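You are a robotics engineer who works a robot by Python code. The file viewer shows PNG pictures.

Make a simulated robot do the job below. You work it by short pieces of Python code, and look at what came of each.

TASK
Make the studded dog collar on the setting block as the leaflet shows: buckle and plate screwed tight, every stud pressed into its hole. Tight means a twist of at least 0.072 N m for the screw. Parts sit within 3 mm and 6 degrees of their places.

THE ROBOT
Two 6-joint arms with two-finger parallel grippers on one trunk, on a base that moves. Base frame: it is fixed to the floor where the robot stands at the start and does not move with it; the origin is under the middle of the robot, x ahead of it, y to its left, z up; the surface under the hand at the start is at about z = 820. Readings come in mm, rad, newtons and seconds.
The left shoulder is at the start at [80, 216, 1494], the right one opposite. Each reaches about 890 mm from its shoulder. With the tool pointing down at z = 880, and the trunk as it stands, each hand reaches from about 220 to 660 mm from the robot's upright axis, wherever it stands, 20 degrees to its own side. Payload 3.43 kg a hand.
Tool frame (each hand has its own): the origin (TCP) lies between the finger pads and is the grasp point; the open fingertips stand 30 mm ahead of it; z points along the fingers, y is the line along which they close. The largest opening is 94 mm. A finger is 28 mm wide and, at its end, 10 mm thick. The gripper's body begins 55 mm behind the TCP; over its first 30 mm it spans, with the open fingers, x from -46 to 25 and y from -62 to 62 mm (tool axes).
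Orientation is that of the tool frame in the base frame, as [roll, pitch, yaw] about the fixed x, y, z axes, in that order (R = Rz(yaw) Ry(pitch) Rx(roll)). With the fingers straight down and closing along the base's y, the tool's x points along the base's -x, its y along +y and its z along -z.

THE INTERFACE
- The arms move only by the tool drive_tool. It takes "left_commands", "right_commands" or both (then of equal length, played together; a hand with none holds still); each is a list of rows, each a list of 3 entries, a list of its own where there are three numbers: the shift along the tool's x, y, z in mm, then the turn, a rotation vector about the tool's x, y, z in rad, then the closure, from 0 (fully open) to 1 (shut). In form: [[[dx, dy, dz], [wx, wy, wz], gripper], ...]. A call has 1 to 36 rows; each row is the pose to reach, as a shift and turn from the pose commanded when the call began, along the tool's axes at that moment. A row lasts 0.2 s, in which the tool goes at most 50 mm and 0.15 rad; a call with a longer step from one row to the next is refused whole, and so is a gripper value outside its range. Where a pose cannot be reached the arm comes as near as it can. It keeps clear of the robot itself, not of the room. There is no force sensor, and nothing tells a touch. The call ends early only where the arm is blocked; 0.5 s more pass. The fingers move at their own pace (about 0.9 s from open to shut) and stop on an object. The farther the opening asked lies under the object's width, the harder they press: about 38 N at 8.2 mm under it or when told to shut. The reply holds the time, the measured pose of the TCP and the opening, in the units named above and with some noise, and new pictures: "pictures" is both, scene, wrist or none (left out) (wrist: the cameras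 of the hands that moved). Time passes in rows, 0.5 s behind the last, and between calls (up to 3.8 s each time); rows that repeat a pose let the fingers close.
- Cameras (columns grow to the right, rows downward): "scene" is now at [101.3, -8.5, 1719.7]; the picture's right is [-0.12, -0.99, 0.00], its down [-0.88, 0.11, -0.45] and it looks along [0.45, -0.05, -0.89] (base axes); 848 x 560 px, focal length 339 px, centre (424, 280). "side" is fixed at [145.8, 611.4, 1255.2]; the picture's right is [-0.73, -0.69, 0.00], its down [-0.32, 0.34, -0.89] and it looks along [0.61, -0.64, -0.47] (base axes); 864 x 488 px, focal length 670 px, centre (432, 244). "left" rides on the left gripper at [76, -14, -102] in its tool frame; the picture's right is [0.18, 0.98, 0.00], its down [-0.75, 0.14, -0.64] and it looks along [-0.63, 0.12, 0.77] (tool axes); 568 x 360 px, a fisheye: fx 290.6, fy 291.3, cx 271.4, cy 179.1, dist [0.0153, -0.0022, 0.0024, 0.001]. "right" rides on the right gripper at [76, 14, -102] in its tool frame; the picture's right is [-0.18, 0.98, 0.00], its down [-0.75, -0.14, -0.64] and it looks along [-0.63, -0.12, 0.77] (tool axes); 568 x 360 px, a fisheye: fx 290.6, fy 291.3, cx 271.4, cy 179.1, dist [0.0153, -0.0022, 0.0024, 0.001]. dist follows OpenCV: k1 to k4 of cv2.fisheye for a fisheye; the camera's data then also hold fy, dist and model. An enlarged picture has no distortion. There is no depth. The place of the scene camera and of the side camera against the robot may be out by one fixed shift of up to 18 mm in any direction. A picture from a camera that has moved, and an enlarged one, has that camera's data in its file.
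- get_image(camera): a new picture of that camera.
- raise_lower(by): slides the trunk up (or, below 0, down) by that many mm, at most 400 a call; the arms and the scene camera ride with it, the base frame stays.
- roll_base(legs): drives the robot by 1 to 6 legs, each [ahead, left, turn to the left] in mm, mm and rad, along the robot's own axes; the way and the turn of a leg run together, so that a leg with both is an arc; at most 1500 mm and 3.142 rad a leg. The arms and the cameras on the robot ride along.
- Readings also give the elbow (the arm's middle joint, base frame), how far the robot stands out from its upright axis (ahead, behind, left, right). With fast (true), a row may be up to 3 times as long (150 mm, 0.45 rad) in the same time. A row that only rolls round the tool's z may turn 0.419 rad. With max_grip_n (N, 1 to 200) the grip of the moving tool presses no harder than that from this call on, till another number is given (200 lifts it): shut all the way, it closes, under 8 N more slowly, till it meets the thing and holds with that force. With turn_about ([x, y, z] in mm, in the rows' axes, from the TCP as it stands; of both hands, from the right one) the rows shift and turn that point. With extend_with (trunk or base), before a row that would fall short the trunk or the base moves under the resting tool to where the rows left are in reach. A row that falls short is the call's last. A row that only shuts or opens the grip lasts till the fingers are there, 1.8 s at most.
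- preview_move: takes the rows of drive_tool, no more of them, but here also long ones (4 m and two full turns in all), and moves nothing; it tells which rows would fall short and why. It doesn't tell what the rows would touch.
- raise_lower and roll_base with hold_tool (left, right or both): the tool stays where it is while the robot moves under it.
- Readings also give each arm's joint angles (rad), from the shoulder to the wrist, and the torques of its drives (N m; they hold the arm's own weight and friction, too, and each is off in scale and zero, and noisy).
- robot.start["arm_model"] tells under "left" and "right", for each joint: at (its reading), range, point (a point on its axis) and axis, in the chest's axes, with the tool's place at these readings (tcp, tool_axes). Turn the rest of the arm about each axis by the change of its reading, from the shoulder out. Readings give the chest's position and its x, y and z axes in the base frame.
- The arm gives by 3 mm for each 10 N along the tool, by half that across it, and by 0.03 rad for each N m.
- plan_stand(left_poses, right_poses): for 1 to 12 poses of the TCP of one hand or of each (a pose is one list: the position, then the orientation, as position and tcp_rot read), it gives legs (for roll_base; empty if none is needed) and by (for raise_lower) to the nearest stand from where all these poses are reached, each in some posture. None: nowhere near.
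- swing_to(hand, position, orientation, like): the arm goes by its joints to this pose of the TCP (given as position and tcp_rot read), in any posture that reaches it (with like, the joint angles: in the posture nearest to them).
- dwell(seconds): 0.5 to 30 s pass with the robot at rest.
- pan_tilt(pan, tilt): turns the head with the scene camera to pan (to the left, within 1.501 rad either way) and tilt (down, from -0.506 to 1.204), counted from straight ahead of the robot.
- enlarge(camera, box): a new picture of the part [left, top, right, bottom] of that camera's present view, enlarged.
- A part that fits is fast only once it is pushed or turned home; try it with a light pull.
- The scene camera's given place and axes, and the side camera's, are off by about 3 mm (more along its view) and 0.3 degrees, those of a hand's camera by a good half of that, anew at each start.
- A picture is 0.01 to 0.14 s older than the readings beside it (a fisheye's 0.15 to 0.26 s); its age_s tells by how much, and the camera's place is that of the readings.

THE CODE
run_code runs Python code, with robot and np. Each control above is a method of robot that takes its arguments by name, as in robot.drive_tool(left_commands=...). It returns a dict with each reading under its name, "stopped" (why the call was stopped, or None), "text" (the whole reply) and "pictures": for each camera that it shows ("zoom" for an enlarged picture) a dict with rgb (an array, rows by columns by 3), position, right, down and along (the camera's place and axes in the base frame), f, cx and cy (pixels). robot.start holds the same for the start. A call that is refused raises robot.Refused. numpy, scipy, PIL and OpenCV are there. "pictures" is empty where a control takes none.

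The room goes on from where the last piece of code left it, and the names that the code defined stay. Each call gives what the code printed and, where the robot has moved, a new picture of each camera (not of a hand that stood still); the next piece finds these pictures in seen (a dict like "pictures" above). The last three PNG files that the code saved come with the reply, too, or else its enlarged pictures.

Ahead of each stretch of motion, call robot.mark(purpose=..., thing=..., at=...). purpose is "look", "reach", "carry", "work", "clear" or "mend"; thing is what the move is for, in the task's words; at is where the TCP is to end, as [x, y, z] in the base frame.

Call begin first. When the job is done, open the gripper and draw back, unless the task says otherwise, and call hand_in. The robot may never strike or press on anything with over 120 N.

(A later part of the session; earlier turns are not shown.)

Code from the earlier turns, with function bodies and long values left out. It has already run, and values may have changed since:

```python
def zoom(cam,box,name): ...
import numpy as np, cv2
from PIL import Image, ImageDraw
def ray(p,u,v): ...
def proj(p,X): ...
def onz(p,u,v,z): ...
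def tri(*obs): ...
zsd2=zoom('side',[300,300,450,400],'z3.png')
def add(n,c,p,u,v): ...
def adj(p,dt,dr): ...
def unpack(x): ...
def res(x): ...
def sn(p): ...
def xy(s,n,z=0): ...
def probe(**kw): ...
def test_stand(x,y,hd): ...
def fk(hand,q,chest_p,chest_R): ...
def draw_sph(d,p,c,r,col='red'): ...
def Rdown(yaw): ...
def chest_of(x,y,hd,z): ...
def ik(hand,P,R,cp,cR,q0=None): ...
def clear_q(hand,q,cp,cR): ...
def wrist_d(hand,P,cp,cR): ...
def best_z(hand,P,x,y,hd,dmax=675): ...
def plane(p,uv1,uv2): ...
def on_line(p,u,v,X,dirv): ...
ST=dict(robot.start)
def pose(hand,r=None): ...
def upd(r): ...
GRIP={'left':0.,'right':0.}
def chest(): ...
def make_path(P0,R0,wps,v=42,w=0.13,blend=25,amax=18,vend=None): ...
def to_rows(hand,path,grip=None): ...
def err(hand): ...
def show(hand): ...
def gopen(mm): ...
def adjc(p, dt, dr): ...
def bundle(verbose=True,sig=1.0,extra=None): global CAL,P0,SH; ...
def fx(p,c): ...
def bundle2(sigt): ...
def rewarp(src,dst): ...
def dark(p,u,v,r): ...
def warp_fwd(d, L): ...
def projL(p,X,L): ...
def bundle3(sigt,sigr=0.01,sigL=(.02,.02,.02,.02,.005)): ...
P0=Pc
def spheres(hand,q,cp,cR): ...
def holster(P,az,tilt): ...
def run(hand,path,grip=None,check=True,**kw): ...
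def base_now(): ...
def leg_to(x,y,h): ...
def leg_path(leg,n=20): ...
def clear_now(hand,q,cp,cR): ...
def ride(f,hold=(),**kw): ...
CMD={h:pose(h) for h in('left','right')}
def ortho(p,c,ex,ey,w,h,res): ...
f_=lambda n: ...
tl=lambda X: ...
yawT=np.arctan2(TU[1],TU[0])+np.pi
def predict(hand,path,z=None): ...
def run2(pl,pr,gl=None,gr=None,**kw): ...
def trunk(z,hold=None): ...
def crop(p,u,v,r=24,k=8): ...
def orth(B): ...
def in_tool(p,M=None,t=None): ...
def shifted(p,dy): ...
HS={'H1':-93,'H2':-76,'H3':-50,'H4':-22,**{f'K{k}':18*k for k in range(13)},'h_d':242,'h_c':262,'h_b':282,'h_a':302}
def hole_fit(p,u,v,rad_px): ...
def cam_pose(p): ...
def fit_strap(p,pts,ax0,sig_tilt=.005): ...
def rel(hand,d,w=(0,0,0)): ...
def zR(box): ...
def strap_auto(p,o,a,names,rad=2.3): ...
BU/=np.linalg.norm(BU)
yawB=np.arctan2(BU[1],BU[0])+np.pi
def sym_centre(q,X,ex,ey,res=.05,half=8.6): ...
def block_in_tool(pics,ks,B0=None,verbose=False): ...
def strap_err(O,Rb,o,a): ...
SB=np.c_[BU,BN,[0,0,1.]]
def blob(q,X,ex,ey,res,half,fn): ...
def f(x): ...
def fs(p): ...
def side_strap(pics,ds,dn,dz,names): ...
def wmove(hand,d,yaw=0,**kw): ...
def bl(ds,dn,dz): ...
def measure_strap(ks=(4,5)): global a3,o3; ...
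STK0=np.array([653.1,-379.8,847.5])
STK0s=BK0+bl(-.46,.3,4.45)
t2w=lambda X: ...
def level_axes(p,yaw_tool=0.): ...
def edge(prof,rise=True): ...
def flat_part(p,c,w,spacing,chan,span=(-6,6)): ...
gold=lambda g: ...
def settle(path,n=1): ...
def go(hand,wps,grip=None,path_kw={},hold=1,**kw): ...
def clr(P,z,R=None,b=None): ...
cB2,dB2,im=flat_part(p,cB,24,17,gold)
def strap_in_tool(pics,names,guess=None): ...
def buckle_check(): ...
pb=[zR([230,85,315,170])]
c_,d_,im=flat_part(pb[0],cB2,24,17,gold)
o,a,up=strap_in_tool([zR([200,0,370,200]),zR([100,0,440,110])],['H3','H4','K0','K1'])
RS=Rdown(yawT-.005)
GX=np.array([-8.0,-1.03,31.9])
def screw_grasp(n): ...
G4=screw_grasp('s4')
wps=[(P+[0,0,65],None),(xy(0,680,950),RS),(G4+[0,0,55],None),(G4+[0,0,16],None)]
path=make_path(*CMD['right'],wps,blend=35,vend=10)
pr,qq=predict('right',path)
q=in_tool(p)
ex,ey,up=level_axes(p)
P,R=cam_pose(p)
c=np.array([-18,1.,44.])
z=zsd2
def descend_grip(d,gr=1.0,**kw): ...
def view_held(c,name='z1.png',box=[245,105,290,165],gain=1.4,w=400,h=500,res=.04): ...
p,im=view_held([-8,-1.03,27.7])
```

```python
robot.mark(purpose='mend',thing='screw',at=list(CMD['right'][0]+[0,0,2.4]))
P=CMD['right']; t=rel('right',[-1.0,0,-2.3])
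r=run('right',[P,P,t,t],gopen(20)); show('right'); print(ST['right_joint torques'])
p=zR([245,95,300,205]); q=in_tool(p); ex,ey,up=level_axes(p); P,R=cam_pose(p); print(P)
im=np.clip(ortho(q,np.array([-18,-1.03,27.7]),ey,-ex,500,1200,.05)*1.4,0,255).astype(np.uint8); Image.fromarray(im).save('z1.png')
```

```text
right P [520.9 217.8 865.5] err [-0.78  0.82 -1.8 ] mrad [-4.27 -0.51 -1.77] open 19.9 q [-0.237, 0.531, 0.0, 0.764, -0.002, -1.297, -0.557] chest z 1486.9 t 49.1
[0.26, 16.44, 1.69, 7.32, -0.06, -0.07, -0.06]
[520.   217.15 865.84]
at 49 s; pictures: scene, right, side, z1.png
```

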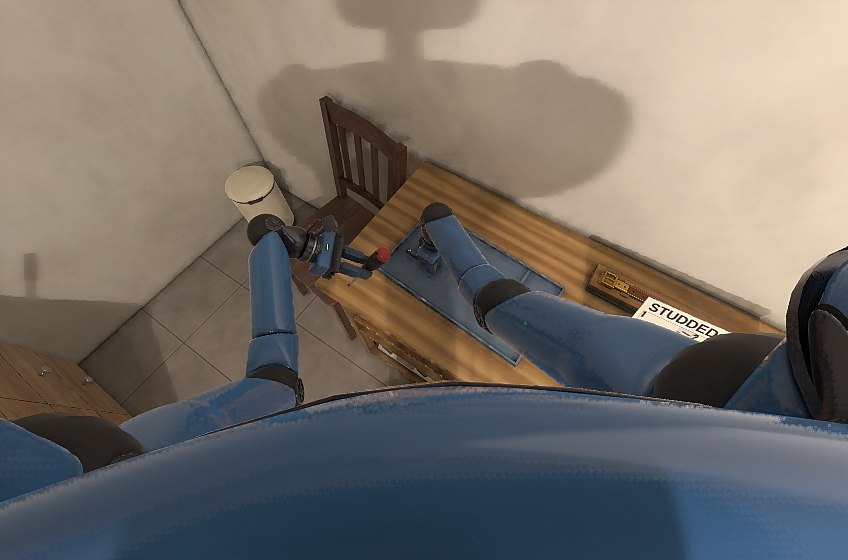

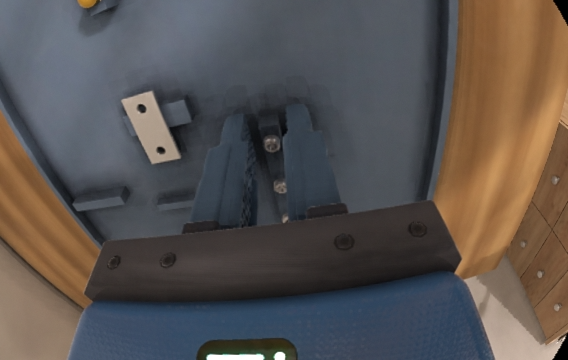

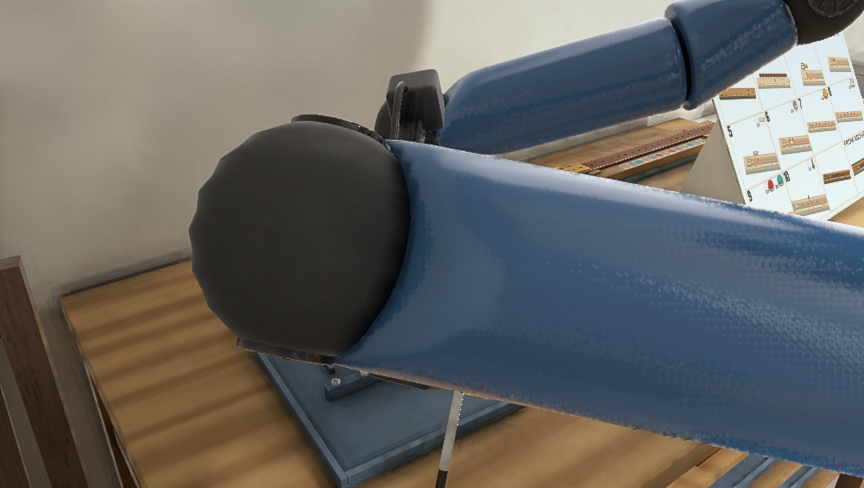

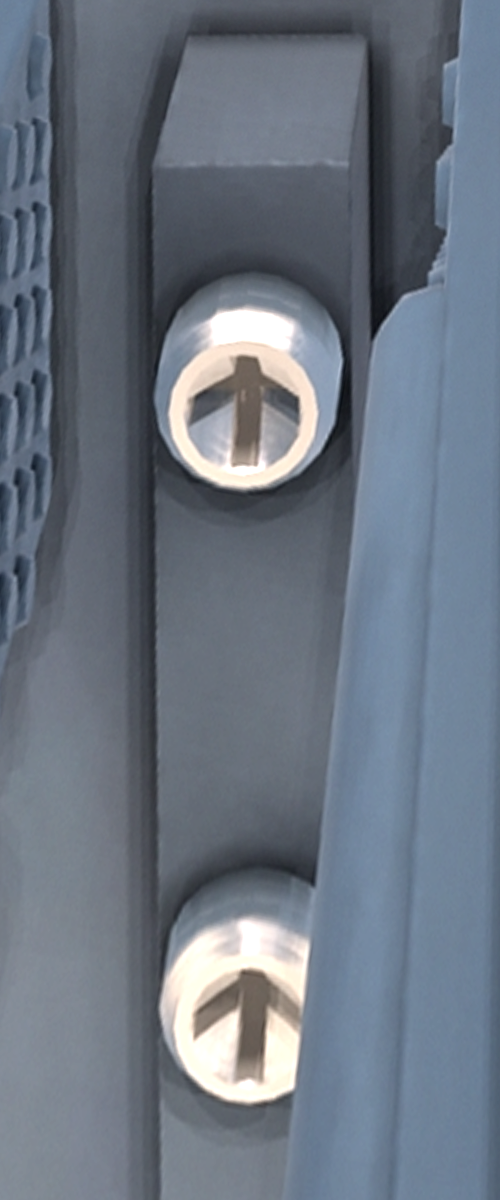

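```python
t=rel('right',[0.3,0,-3.1]); r=run('right',[t,t,t]); show('right'); print(ST['right_joint torques'])
p=zR([245,95,300,205]); q=in_tool(p); ex,ey,up=level_axes(p); P,R=cam_pose(p); print(P,up*1000)
im=np.clip(ortho(q,np.array([-18,-1.03,27.7]),ey,-ex,500,1200,.05)*1.4,0,255).astype(np.uint8); Image.fromarray(im).save('z1.png')
```

```text
right P [520.8 217.9 868.1] err [-0.8   1.21 -2.3 ] mrad [-4.27 -0.51 -1.77] open 19.9 q [-0.237, 0.525, 0.0, 0.785, -0.002, -1.312, -0.557] chest z 1486.9 t 49.8
[0.39, 16.58, 1.63, 7.23, -0.07, -0.12, -0.07]
[520.94 217.28 869.71] [   5.37   -1.37 -999.98]
at 50 s; pictures: scene, right, side, z1.png
```

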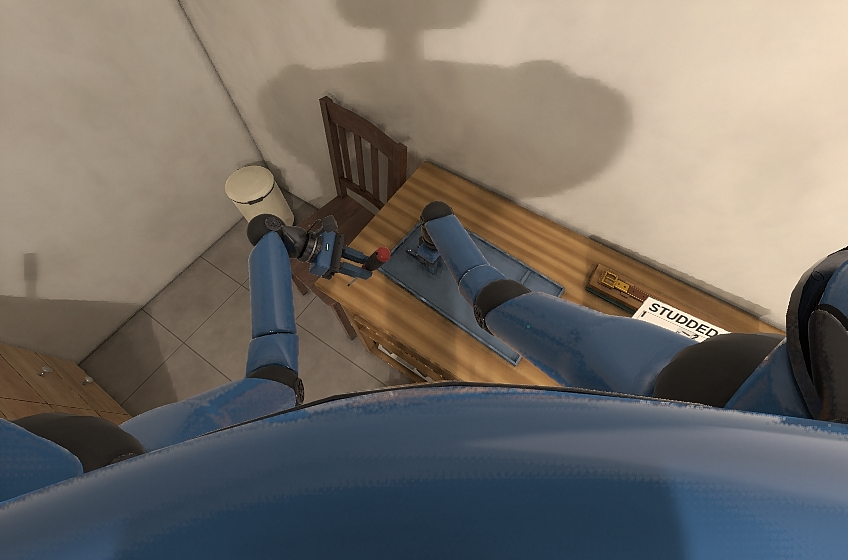

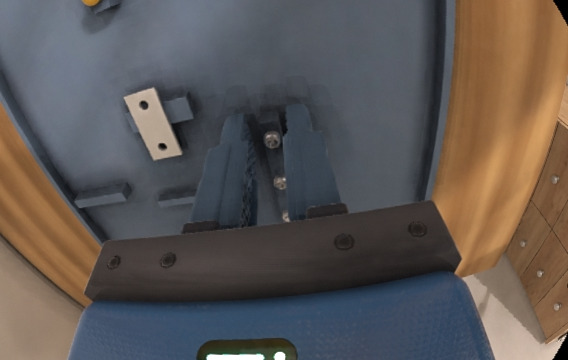

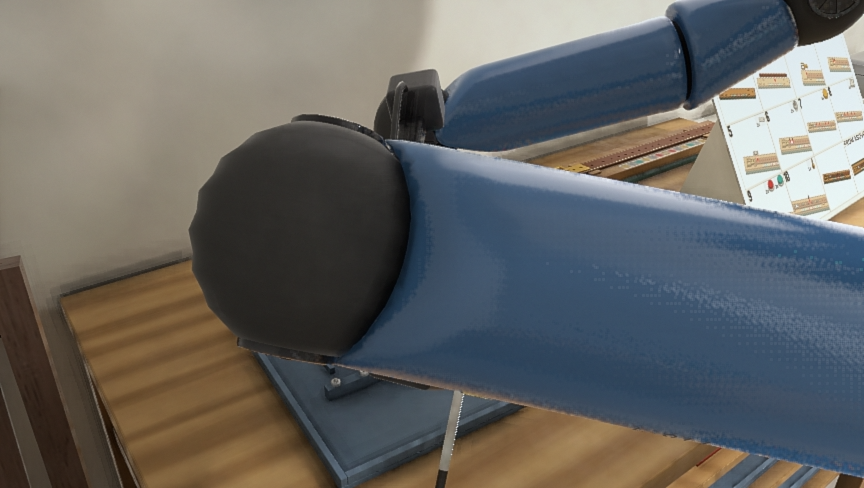

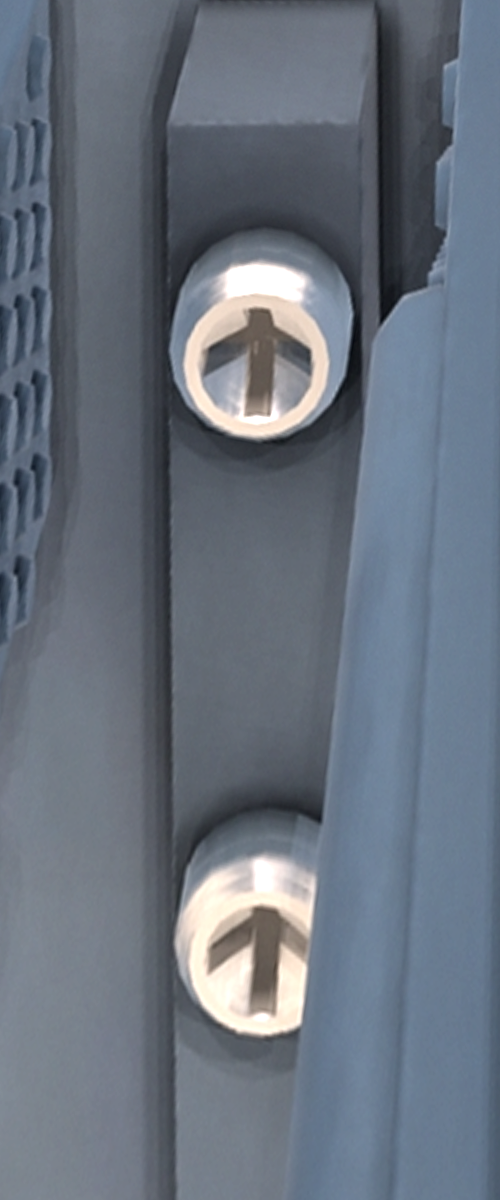

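```python
robot.mark(purpose='reach',thing='screw',at=list(CMD['right'][0]))
r=run('right',[CMD['right']],1.0); show('right'); print(ST['right_joint torques'])
p,im=view_held([-6.6,-1.03,28.1]); print(cam_pose(p)[0])
```

```text
right P [520.8 216.9 869.8] err [-0.8   0.21 -0.6 ] mrad [-3.71  1.6  -1.77] open 8.1 q [-0.237, 0.522, 0.0, 0.794, -0.002, -1.318, -0.557] chest z 1487.0 t 50.6
[0.4, 16.49, 1.67, 7.47, -0.08, -0.15, -0.07]
[520.41 217.14 869.87]
at 51 s; pictures: scene, right, side, z1.png
```

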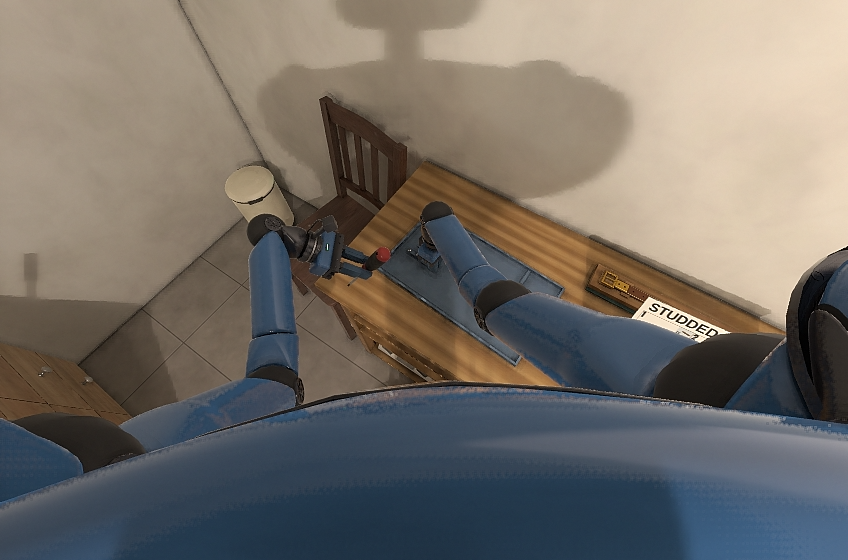

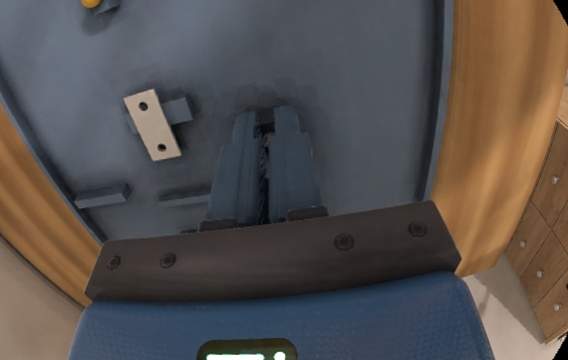

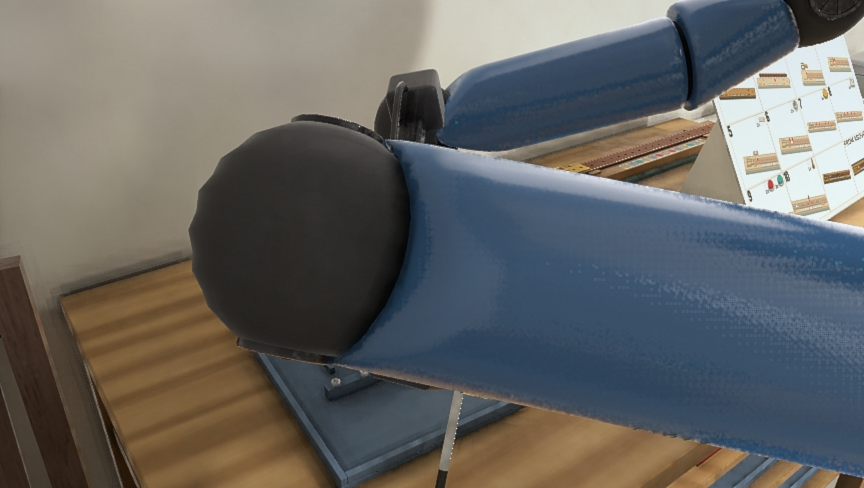

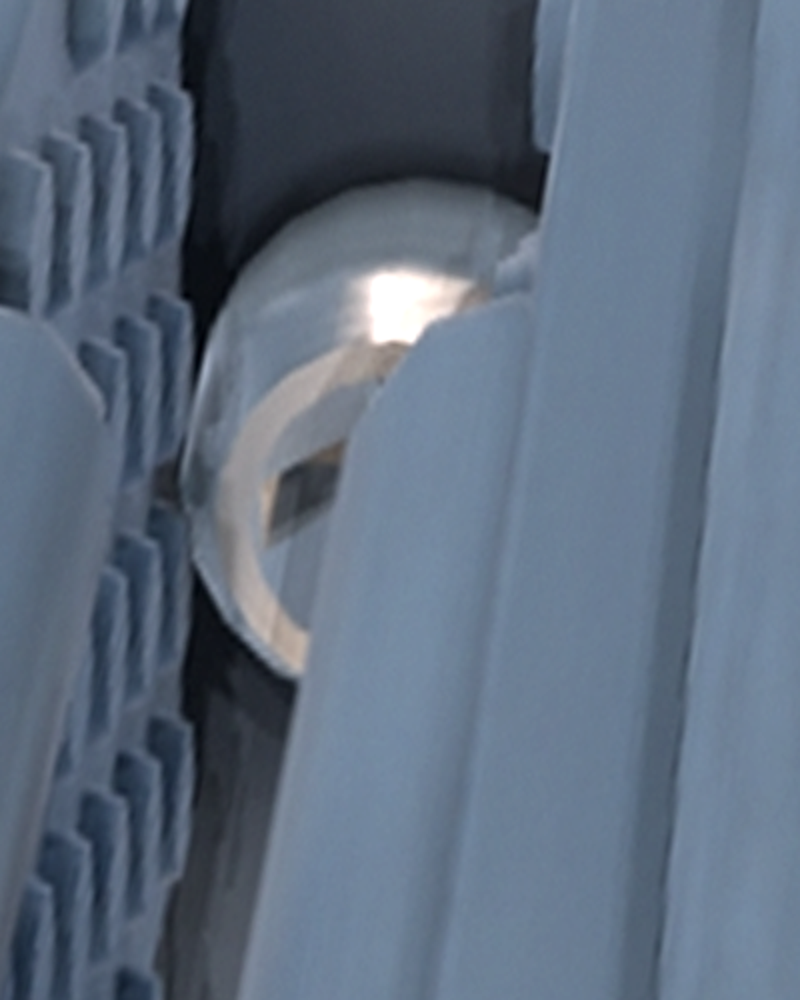

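```python
RBk=Rdown(yawB-0.002)
def hole_pose(name,held,top=2.0):
    return STK0+HS[name]*BU+[0,0,top]-RBk@np.array(held)
def carry(P_to,R_to,up0=45,up1=65,mid_z=960,minclr=12,grip=None,mid=True,hold=2):
    P=CMD['right'][0]; wps=[(P+[0,0,up0],None)]
    if mid: wps.append((xy(10,680,mid_z),R_to))
    wps+=[(np.array([P_to[0],P_to[1],P_to[2]+up1]),R_to),(P_to,None)]
    path=make_path(*CMD['right'],wps,blend=25,amax=14,vend=8); pr,qq=predict('right',path)
    print(len(path),'rows; clearance',min(c[0] for c in pr),'ik',max(c[1] for c in pr)); assert min(c[0] for c in pr)>minclr and max(c[1] for c in pr)<.5
    path=settle(path,hold-1)
    g=None if grip is None else [GRIP['right']]*4+[grip]*(len(path)-4)
    r=run('right',path,g); show('right'); return r
Ph=hole_pose('H1',[-7.04,-1.0,32]); print(Ph)
robot.mark(purpose='carry',thing='screw',at=list(Ph))
r=carry(Ph+[0,0,18],RBk,up1=45)
p,im=view_held([-4,-1.03,28.1],h=600); 
pw=zR([200,0,370,200]); Image.fromarray(pw['rgb']).save('z2.png')
zs=zoom('side',[555,135,615,169],'z3.png')
```

```text
[ 667.02 -294.97  881.5 ]
19 rows; clearance 21 ik 0.0
right P [ 667.2 -293.5  899.6] err [0.18 1.47 0.1 ] mrad [-0.36  3.71  3.23] open 8.1 q [0.819, 0.637, 0.0, 0.689, 0.0, -1.33, -1.698] chest z 1487.0 t 54.8
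at 55 s; pictures: scene, right, side, z1.png, z2.png, z3.png
```

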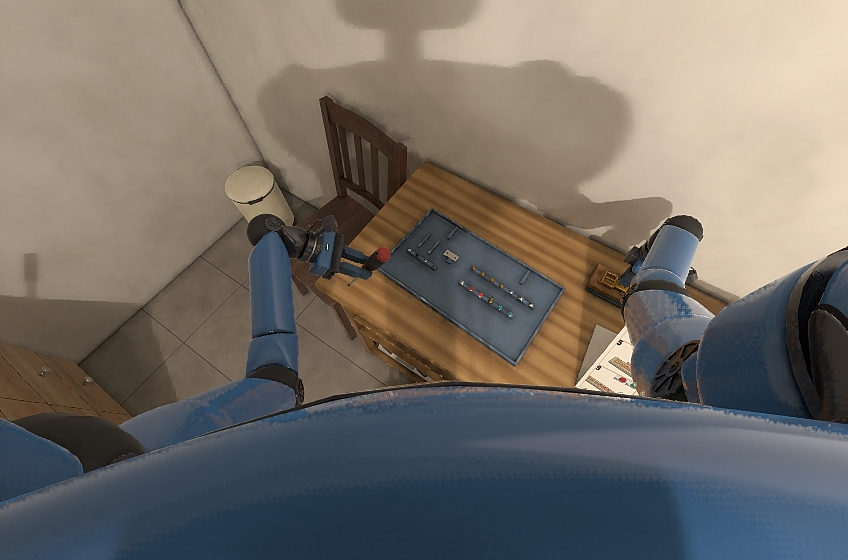

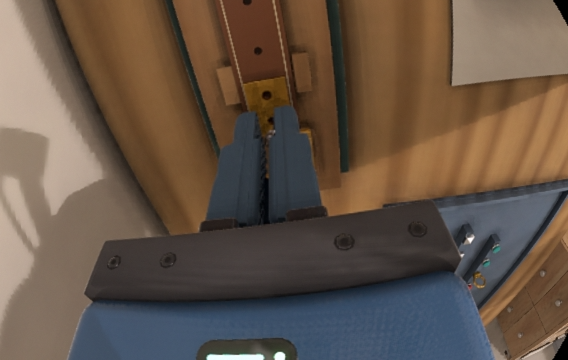

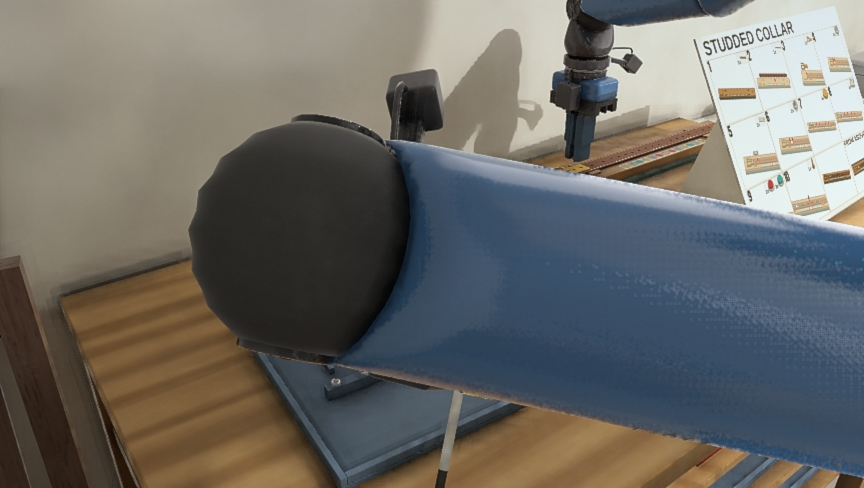

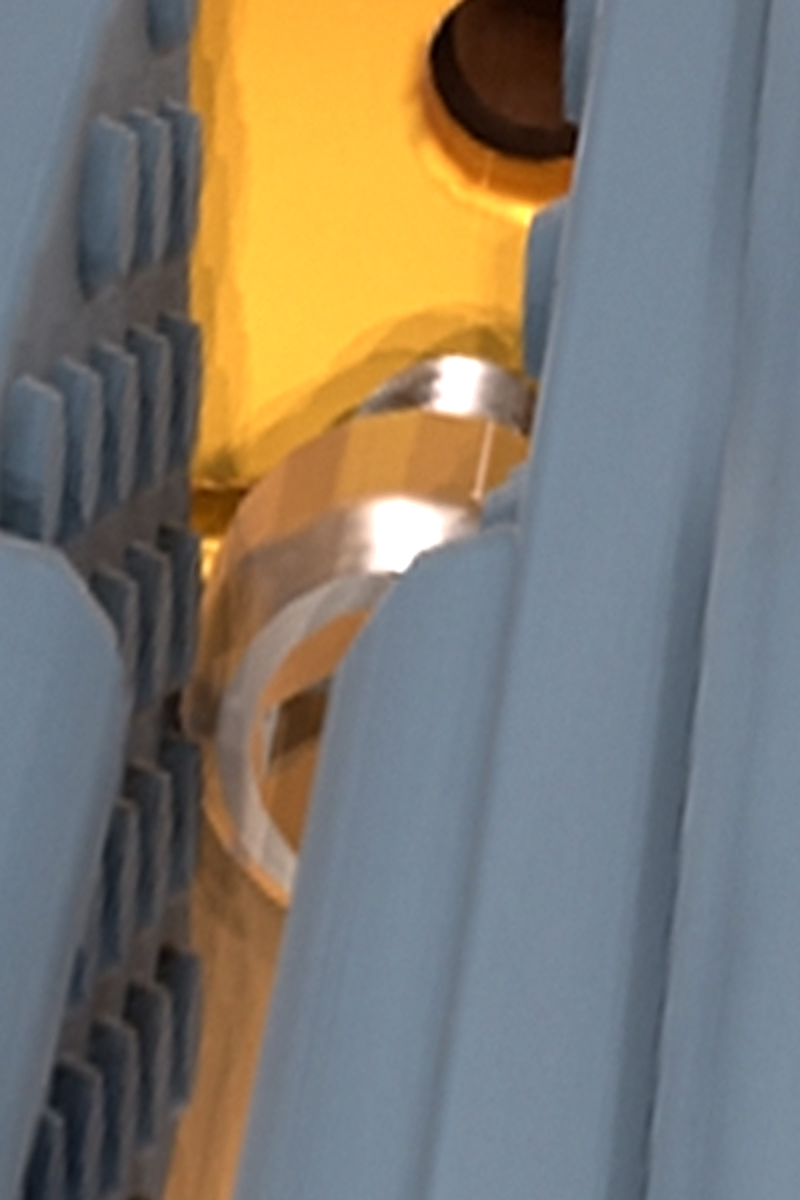

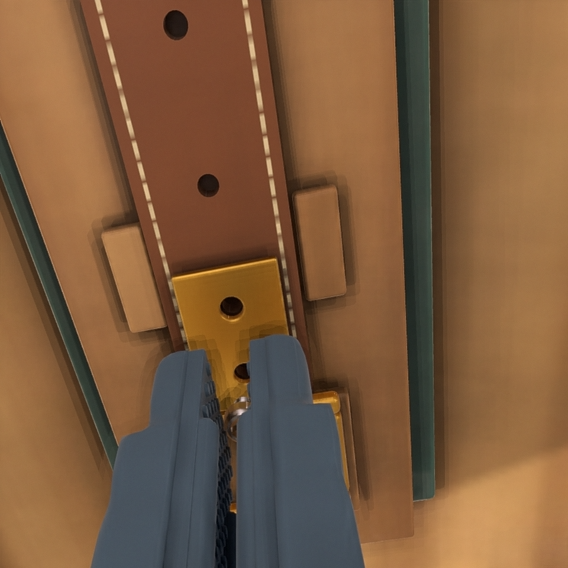

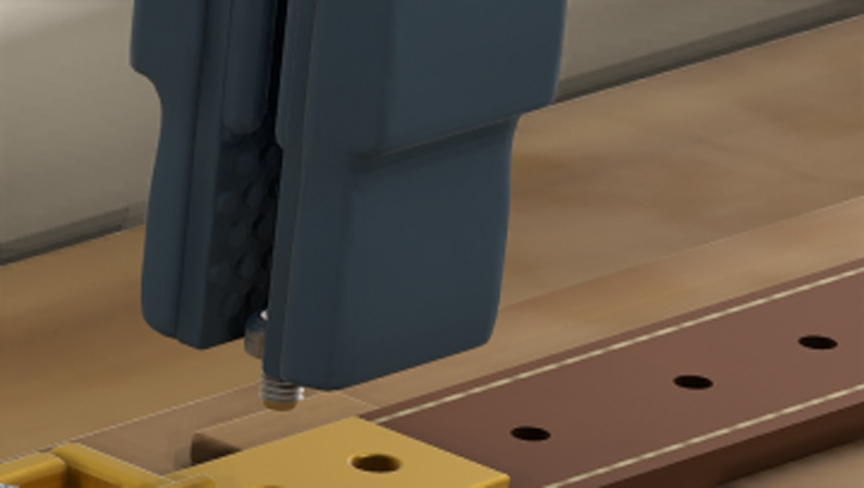

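```python
def strap_now(names):
    return strap_in_tool([zR([200,0,370,200]),zR([100,0,440,110])],names)
def tool_to_side(o,a,up):
    nn=np.cross(up,a); nn/=np.linalg.norm(nn); F=np.c_[a,nn,np.cross(a,nn)]
    return lambda X:STK0s+SB@(F.T@(np.array(X,float)-o))
o,a,up=strap_now(['H3','H4','K0','K1']); print('hole H1 (strap top)',o-93*a)
t2w=tool_to_side(o,a,up); q=fs(zs)
im=Image.fromarray(np.clip(zs['rgb']*1.7,0,255).astype(np.uint8)).crop((200,280,440,488)).resize((960,832),Image.BICUBIC); d=ImageDraw.Draw(im)
def circ(c,r,col,off=(200,280),k=4):
    d.line([tuple((proj(q,t2w(np.array(c)+r*np.array([np.cos(t),np.sin(t),0])))-off)*k) for t in np.linspace(0,2*np.pi,40)],fill=col)
circ([-7.1,-1.03,28.1],3.7,'red');circ([-7.1,-1.03,32.1],4.5,'red');circ([-7.1,-1.03,38.6],2.0,'lime');circ(o-76*a+2*up-.4*a,3.1,'cyan')
im.save('z1.png')
```

```text
holes ['H3', 'H4', 'H3', 'H4', 'K0', 'K1'] rms 0.052 turn [-0.99  0.41] K0 world [ 654.08 -380.16  845.37]
hole H1 (strap top) [-6.59 -0.48 54.34]
at 55 s; pictures: z1.png
```

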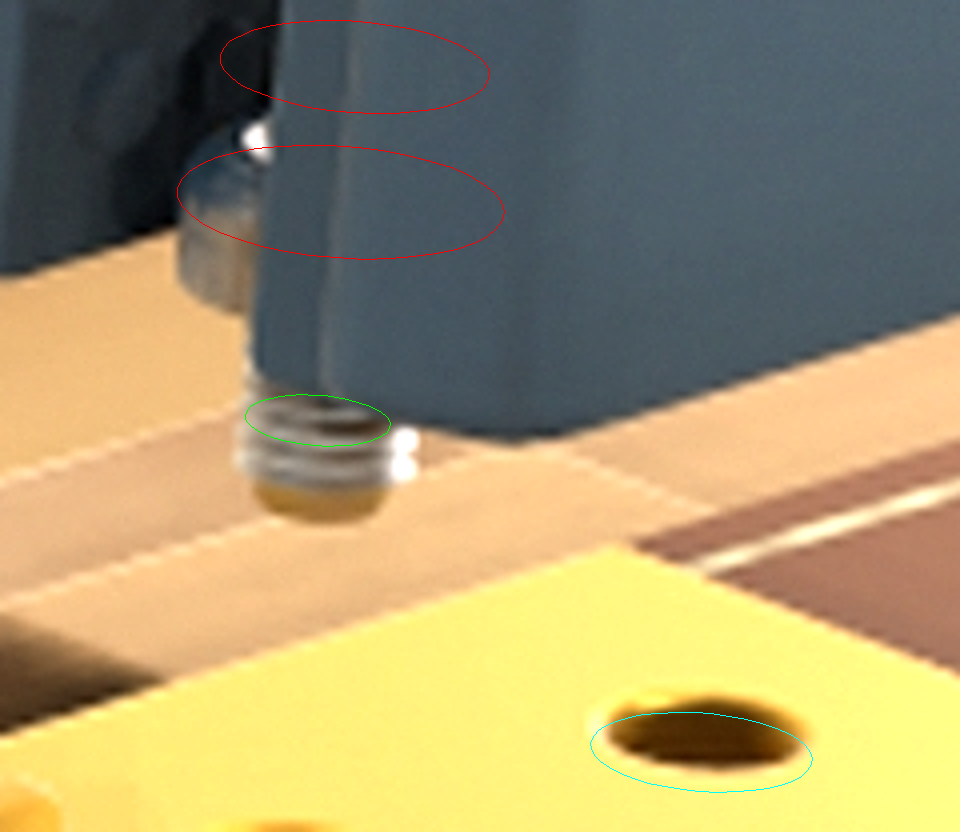

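```python
def fine(d,n=2,hold=2,grip=None,w=(0,0,0),**kw):
    """short move in the tool's axes: sideways part first, eased end"""
    d=np.array(d,float); fr={1:[1],2:[.65,1],3:[.45,.85,1],4:[.3,.65,.9,1],5:[.22,.5,.76,.93,1]}[n]
    path=[rel('right',[d[0]*min(1,f*1.5),d[1]*min(1,f*1.5),d[2]*f],np.array(w)*f) for f in fr]
    r=run('right',settle(path,hold),grip,**kw); show('right'); print(ST['right_joint torques']); return r
fine([.2,.47,9.5],3)
o,a,up=strap_now(['H3','H4','K0','K1']); HELD=np.array([-7.0,-.98,39.1]); print('hole - tip',o-93.2*a-HELD)
def side_over(c_list,box=[555,142,615,176],crop=(200,200,440,440),name='z1.png'):
    global q
    zs=robot.enlarge(camera='side',box=box)['pictures']['zoom']; q=fs(zs); t2w=tool_to_side(o,a,up)
    im=Image.fromarray(np.clip(zs['rgb']*1.6,0,255).astype(np.uint8)).crop(crop).resize(((crop[2]-crop[0])*4,(crop[3]-crop[1])*4),Image.BICUBIC); d=ImageDraw.Draw(im)
    for c,r,col in c_list: d.line([tuple((proj(q,t2w(np.array(c)+r*np.array([np.cos(t),np.sin(t),0])))-crop[:2])*4) for t in np.linspace(0,2*np.pi,40)],fill=col)
    im.save(name)
side_over([(HELD-[0,0,7],4.5,'red'),(HELD,1.85,'lime'),(o-93.4*a+2*up,3.1,'cyan')])
p,im=view_held([-4,-1.03,28.1],h=600,name='z2.png')
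```

```text
right P [ 666.3 -293.8  890. ] err [-0.22  1.28  0.  ] mrad [-0.36  3.71  3.23] open 8.1 q [0.82, 0.656, 0.0, 0.627, 0.0, -1.285, -1.698] chest z 1487.0 t 55.8
[0.27, 18.0, 1.77, 7.27, -0.09, -0.17, -0.02]
holes ['H3', 'H4', 'H3', 'H4', 'K0', 'K1'] rms 0.052 turn [-2.75  0.35] K0 world [ 652.94 -380.41  848.47]
hole - tip [-0.24 -0.8   4.5 ]
at 56 s; pictures: scene, right, side, z1.png, z2.png
```

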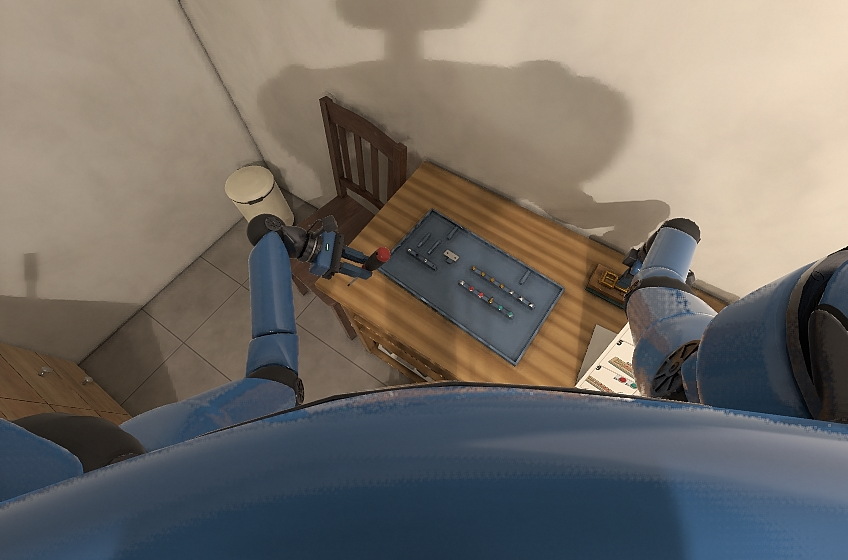

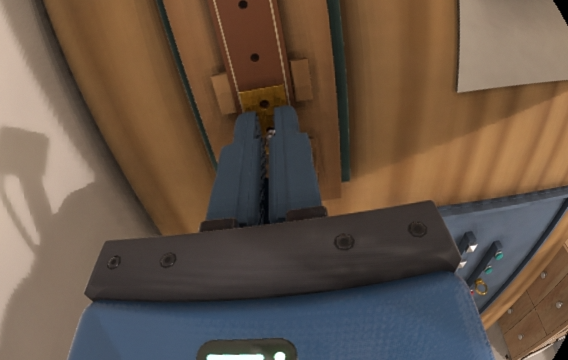

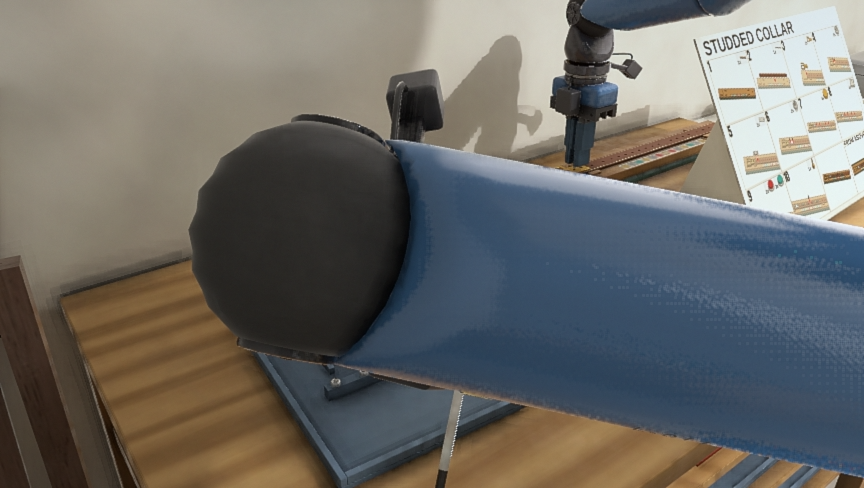

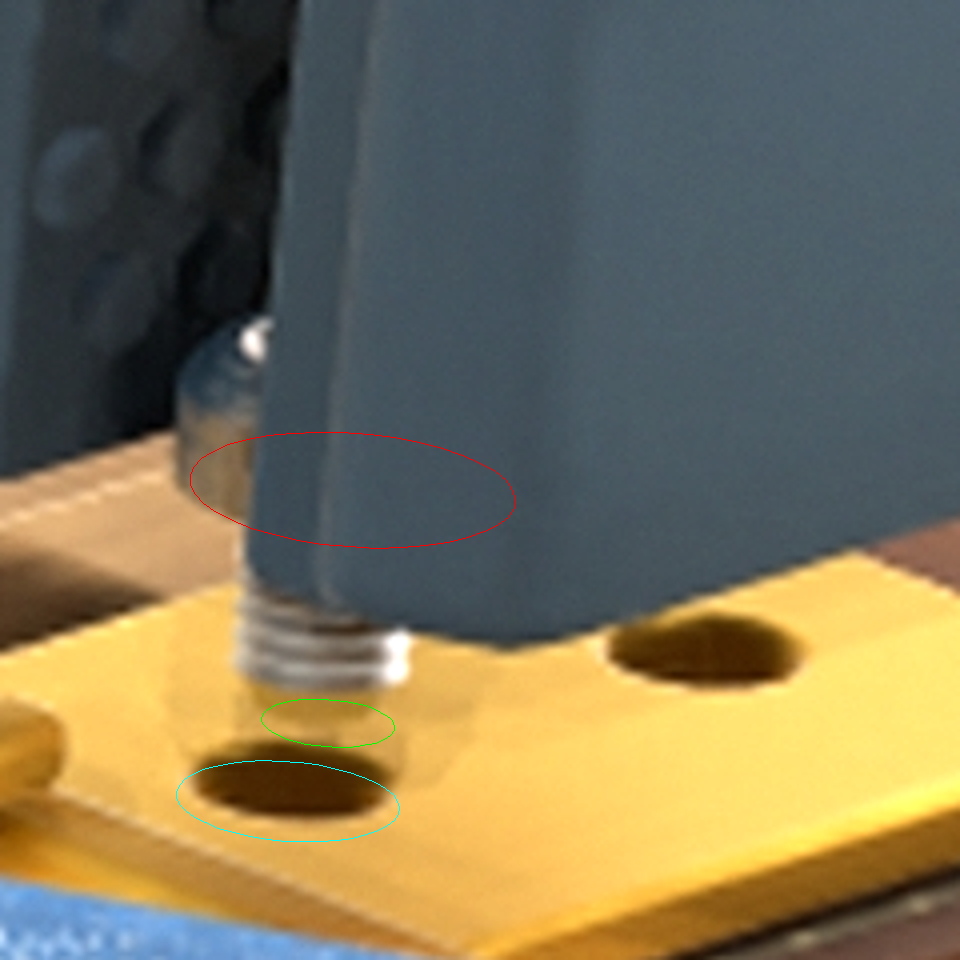

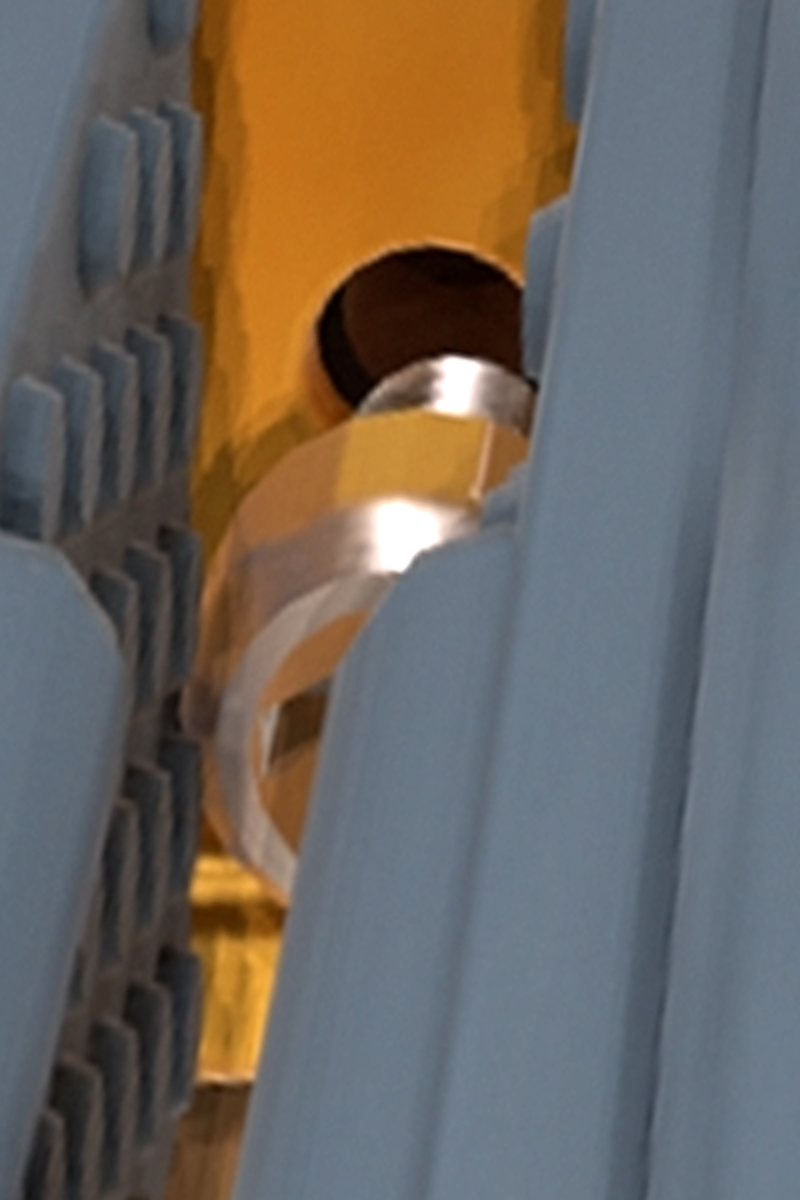

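```python
path=[rel('right',d) for d in([-.15,-.7,.8],[-.15,-.75,2.4],[-.15,-.8,4.0],[-.15,-.8,5.2],[-.15,-.8,5.8])]
r=run('right',settle(path,1)); show('right'); print(ST['right_joint torques'])
o,a,up=strap_now(['H3','H4','K0','K1']); print('hole - tip',o-93.2*a-HELD)
side_over([(HELD-[0,0,7],4.5,'red'),(HELD,1.85,'lime'),(o-93.4*a+2*up,3.1,'cyan')])
p,im=view_held([-4,-1.03,28.1],h=600,name='z2.png')
```

```text
right P [ 667.8 -294.1  885.2] err [0.46 0.97 1.  ] mrad [-0.71  1.74  3.23] open 8.1 q [0.82, 0.677, 0.0, 0.565, 0.0, -1.244, -1.698] chest z 1486.4 t 57.1
[0.29, 17.91, 1.67, 7.58, 0.12, -0.17, -0.11]
holes ['H3', 'H4', 'H3', 'H4', 'K0', 'K1'] rms 0.048 turn [-0.6   0.33] K0 world [ 653.06 -379.04  849.29]
hole - tip [-0.25  0.08 -1.64]
at 57 s; pictures: scene, right, side, z1.png, z2.png
```

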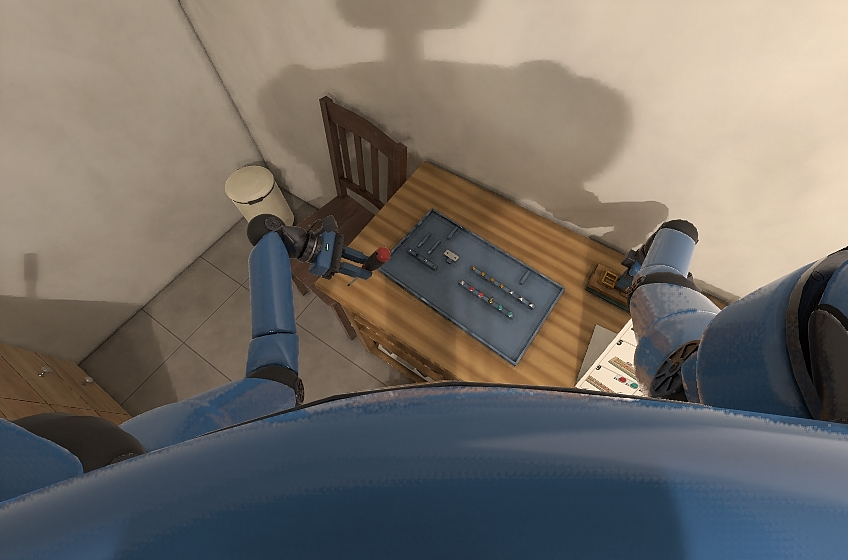

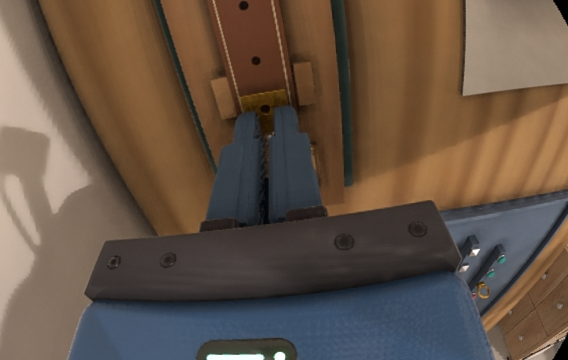

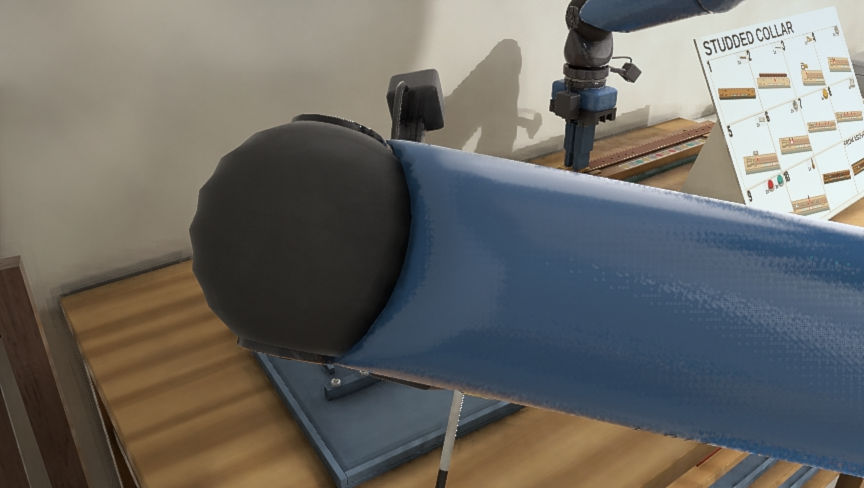

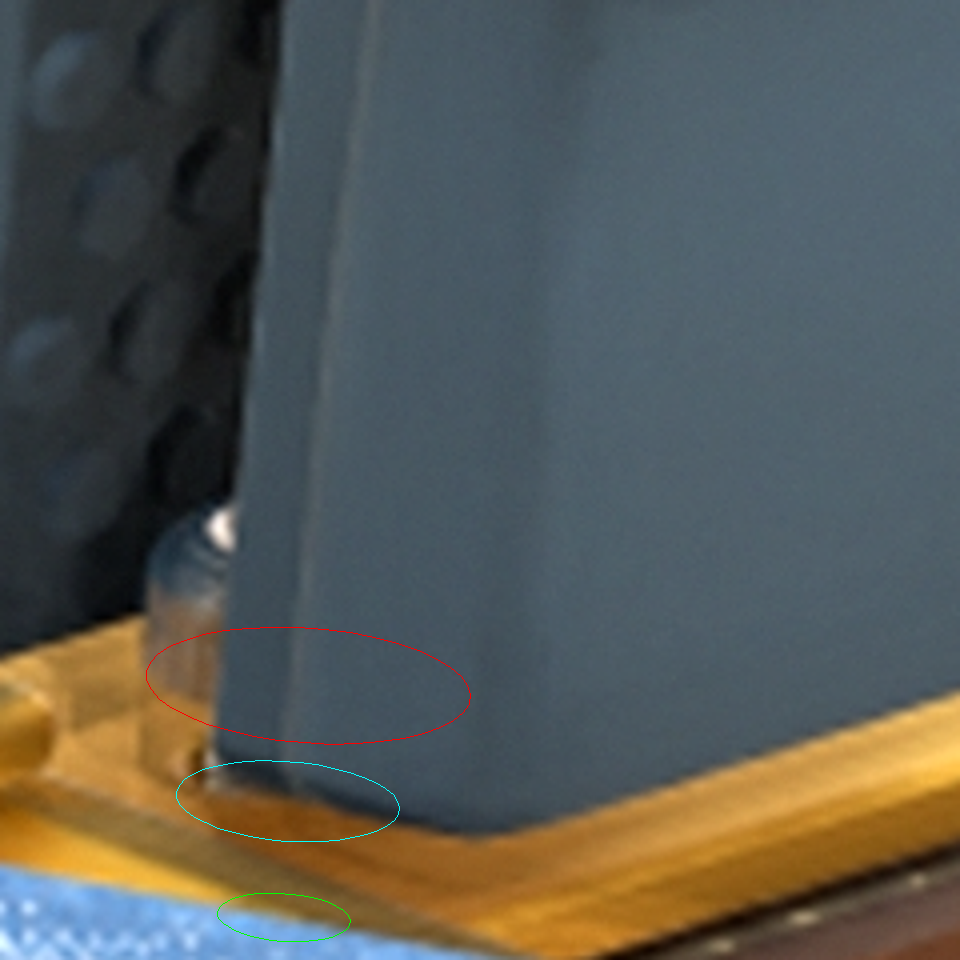

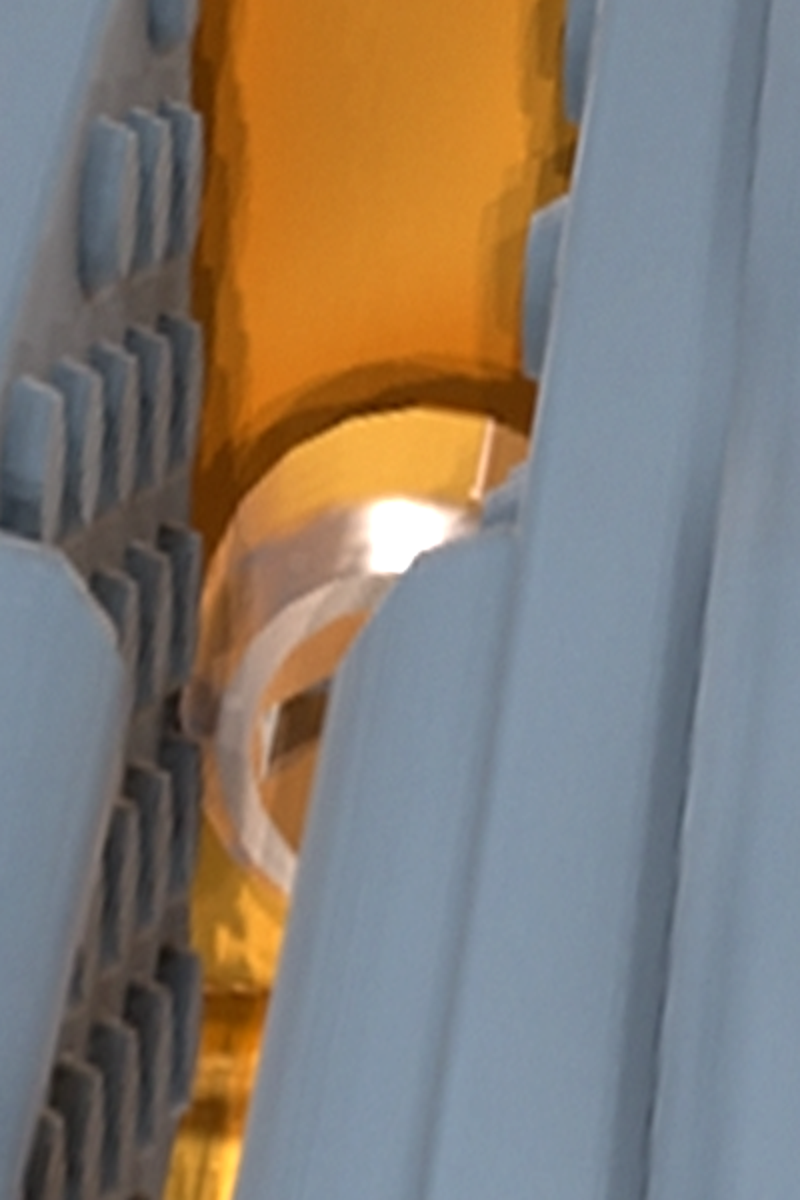

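```python
fine([-.1,0,2.0],2,hold=1)
o,a,up=strap_now(['H3','H4','K0','K1']); print('hole - tip',o-93.2*a-HELD)
side_over([(HELD-[0,0,7],4.5,'red'),(HELD,1.85,'lime'),(o-93.4*a+2*up,3.1,'cyan')])
p,im=view_held([-4,-1.03,28.1],h=600,name='z2.png')
```

```text
right P [ 667.8 -294.1  885.2] err [0.45 0.88 3.  ] mrad [-0.71  1.74  3.23] open 8.1 q [0.82, 0.684, 0.0, 0.552, 0.0, -1.237, -1.698] chest z 1486.5 t 57.8
[0.15, 16.68, 1.65, 6.99, 0.06, 0.33, -0.1]
holes ['H3', 'H4', 'H3', 'H4', 'K0', 'K1'] rms 0.051 turn [-0.5   0.21] K0 world [ 653.03 -379.    849.21]
hole - tip [-0.25  0.08 -1.64]
at 58 s; pictures: scene, side, z1.png, z2.png
```

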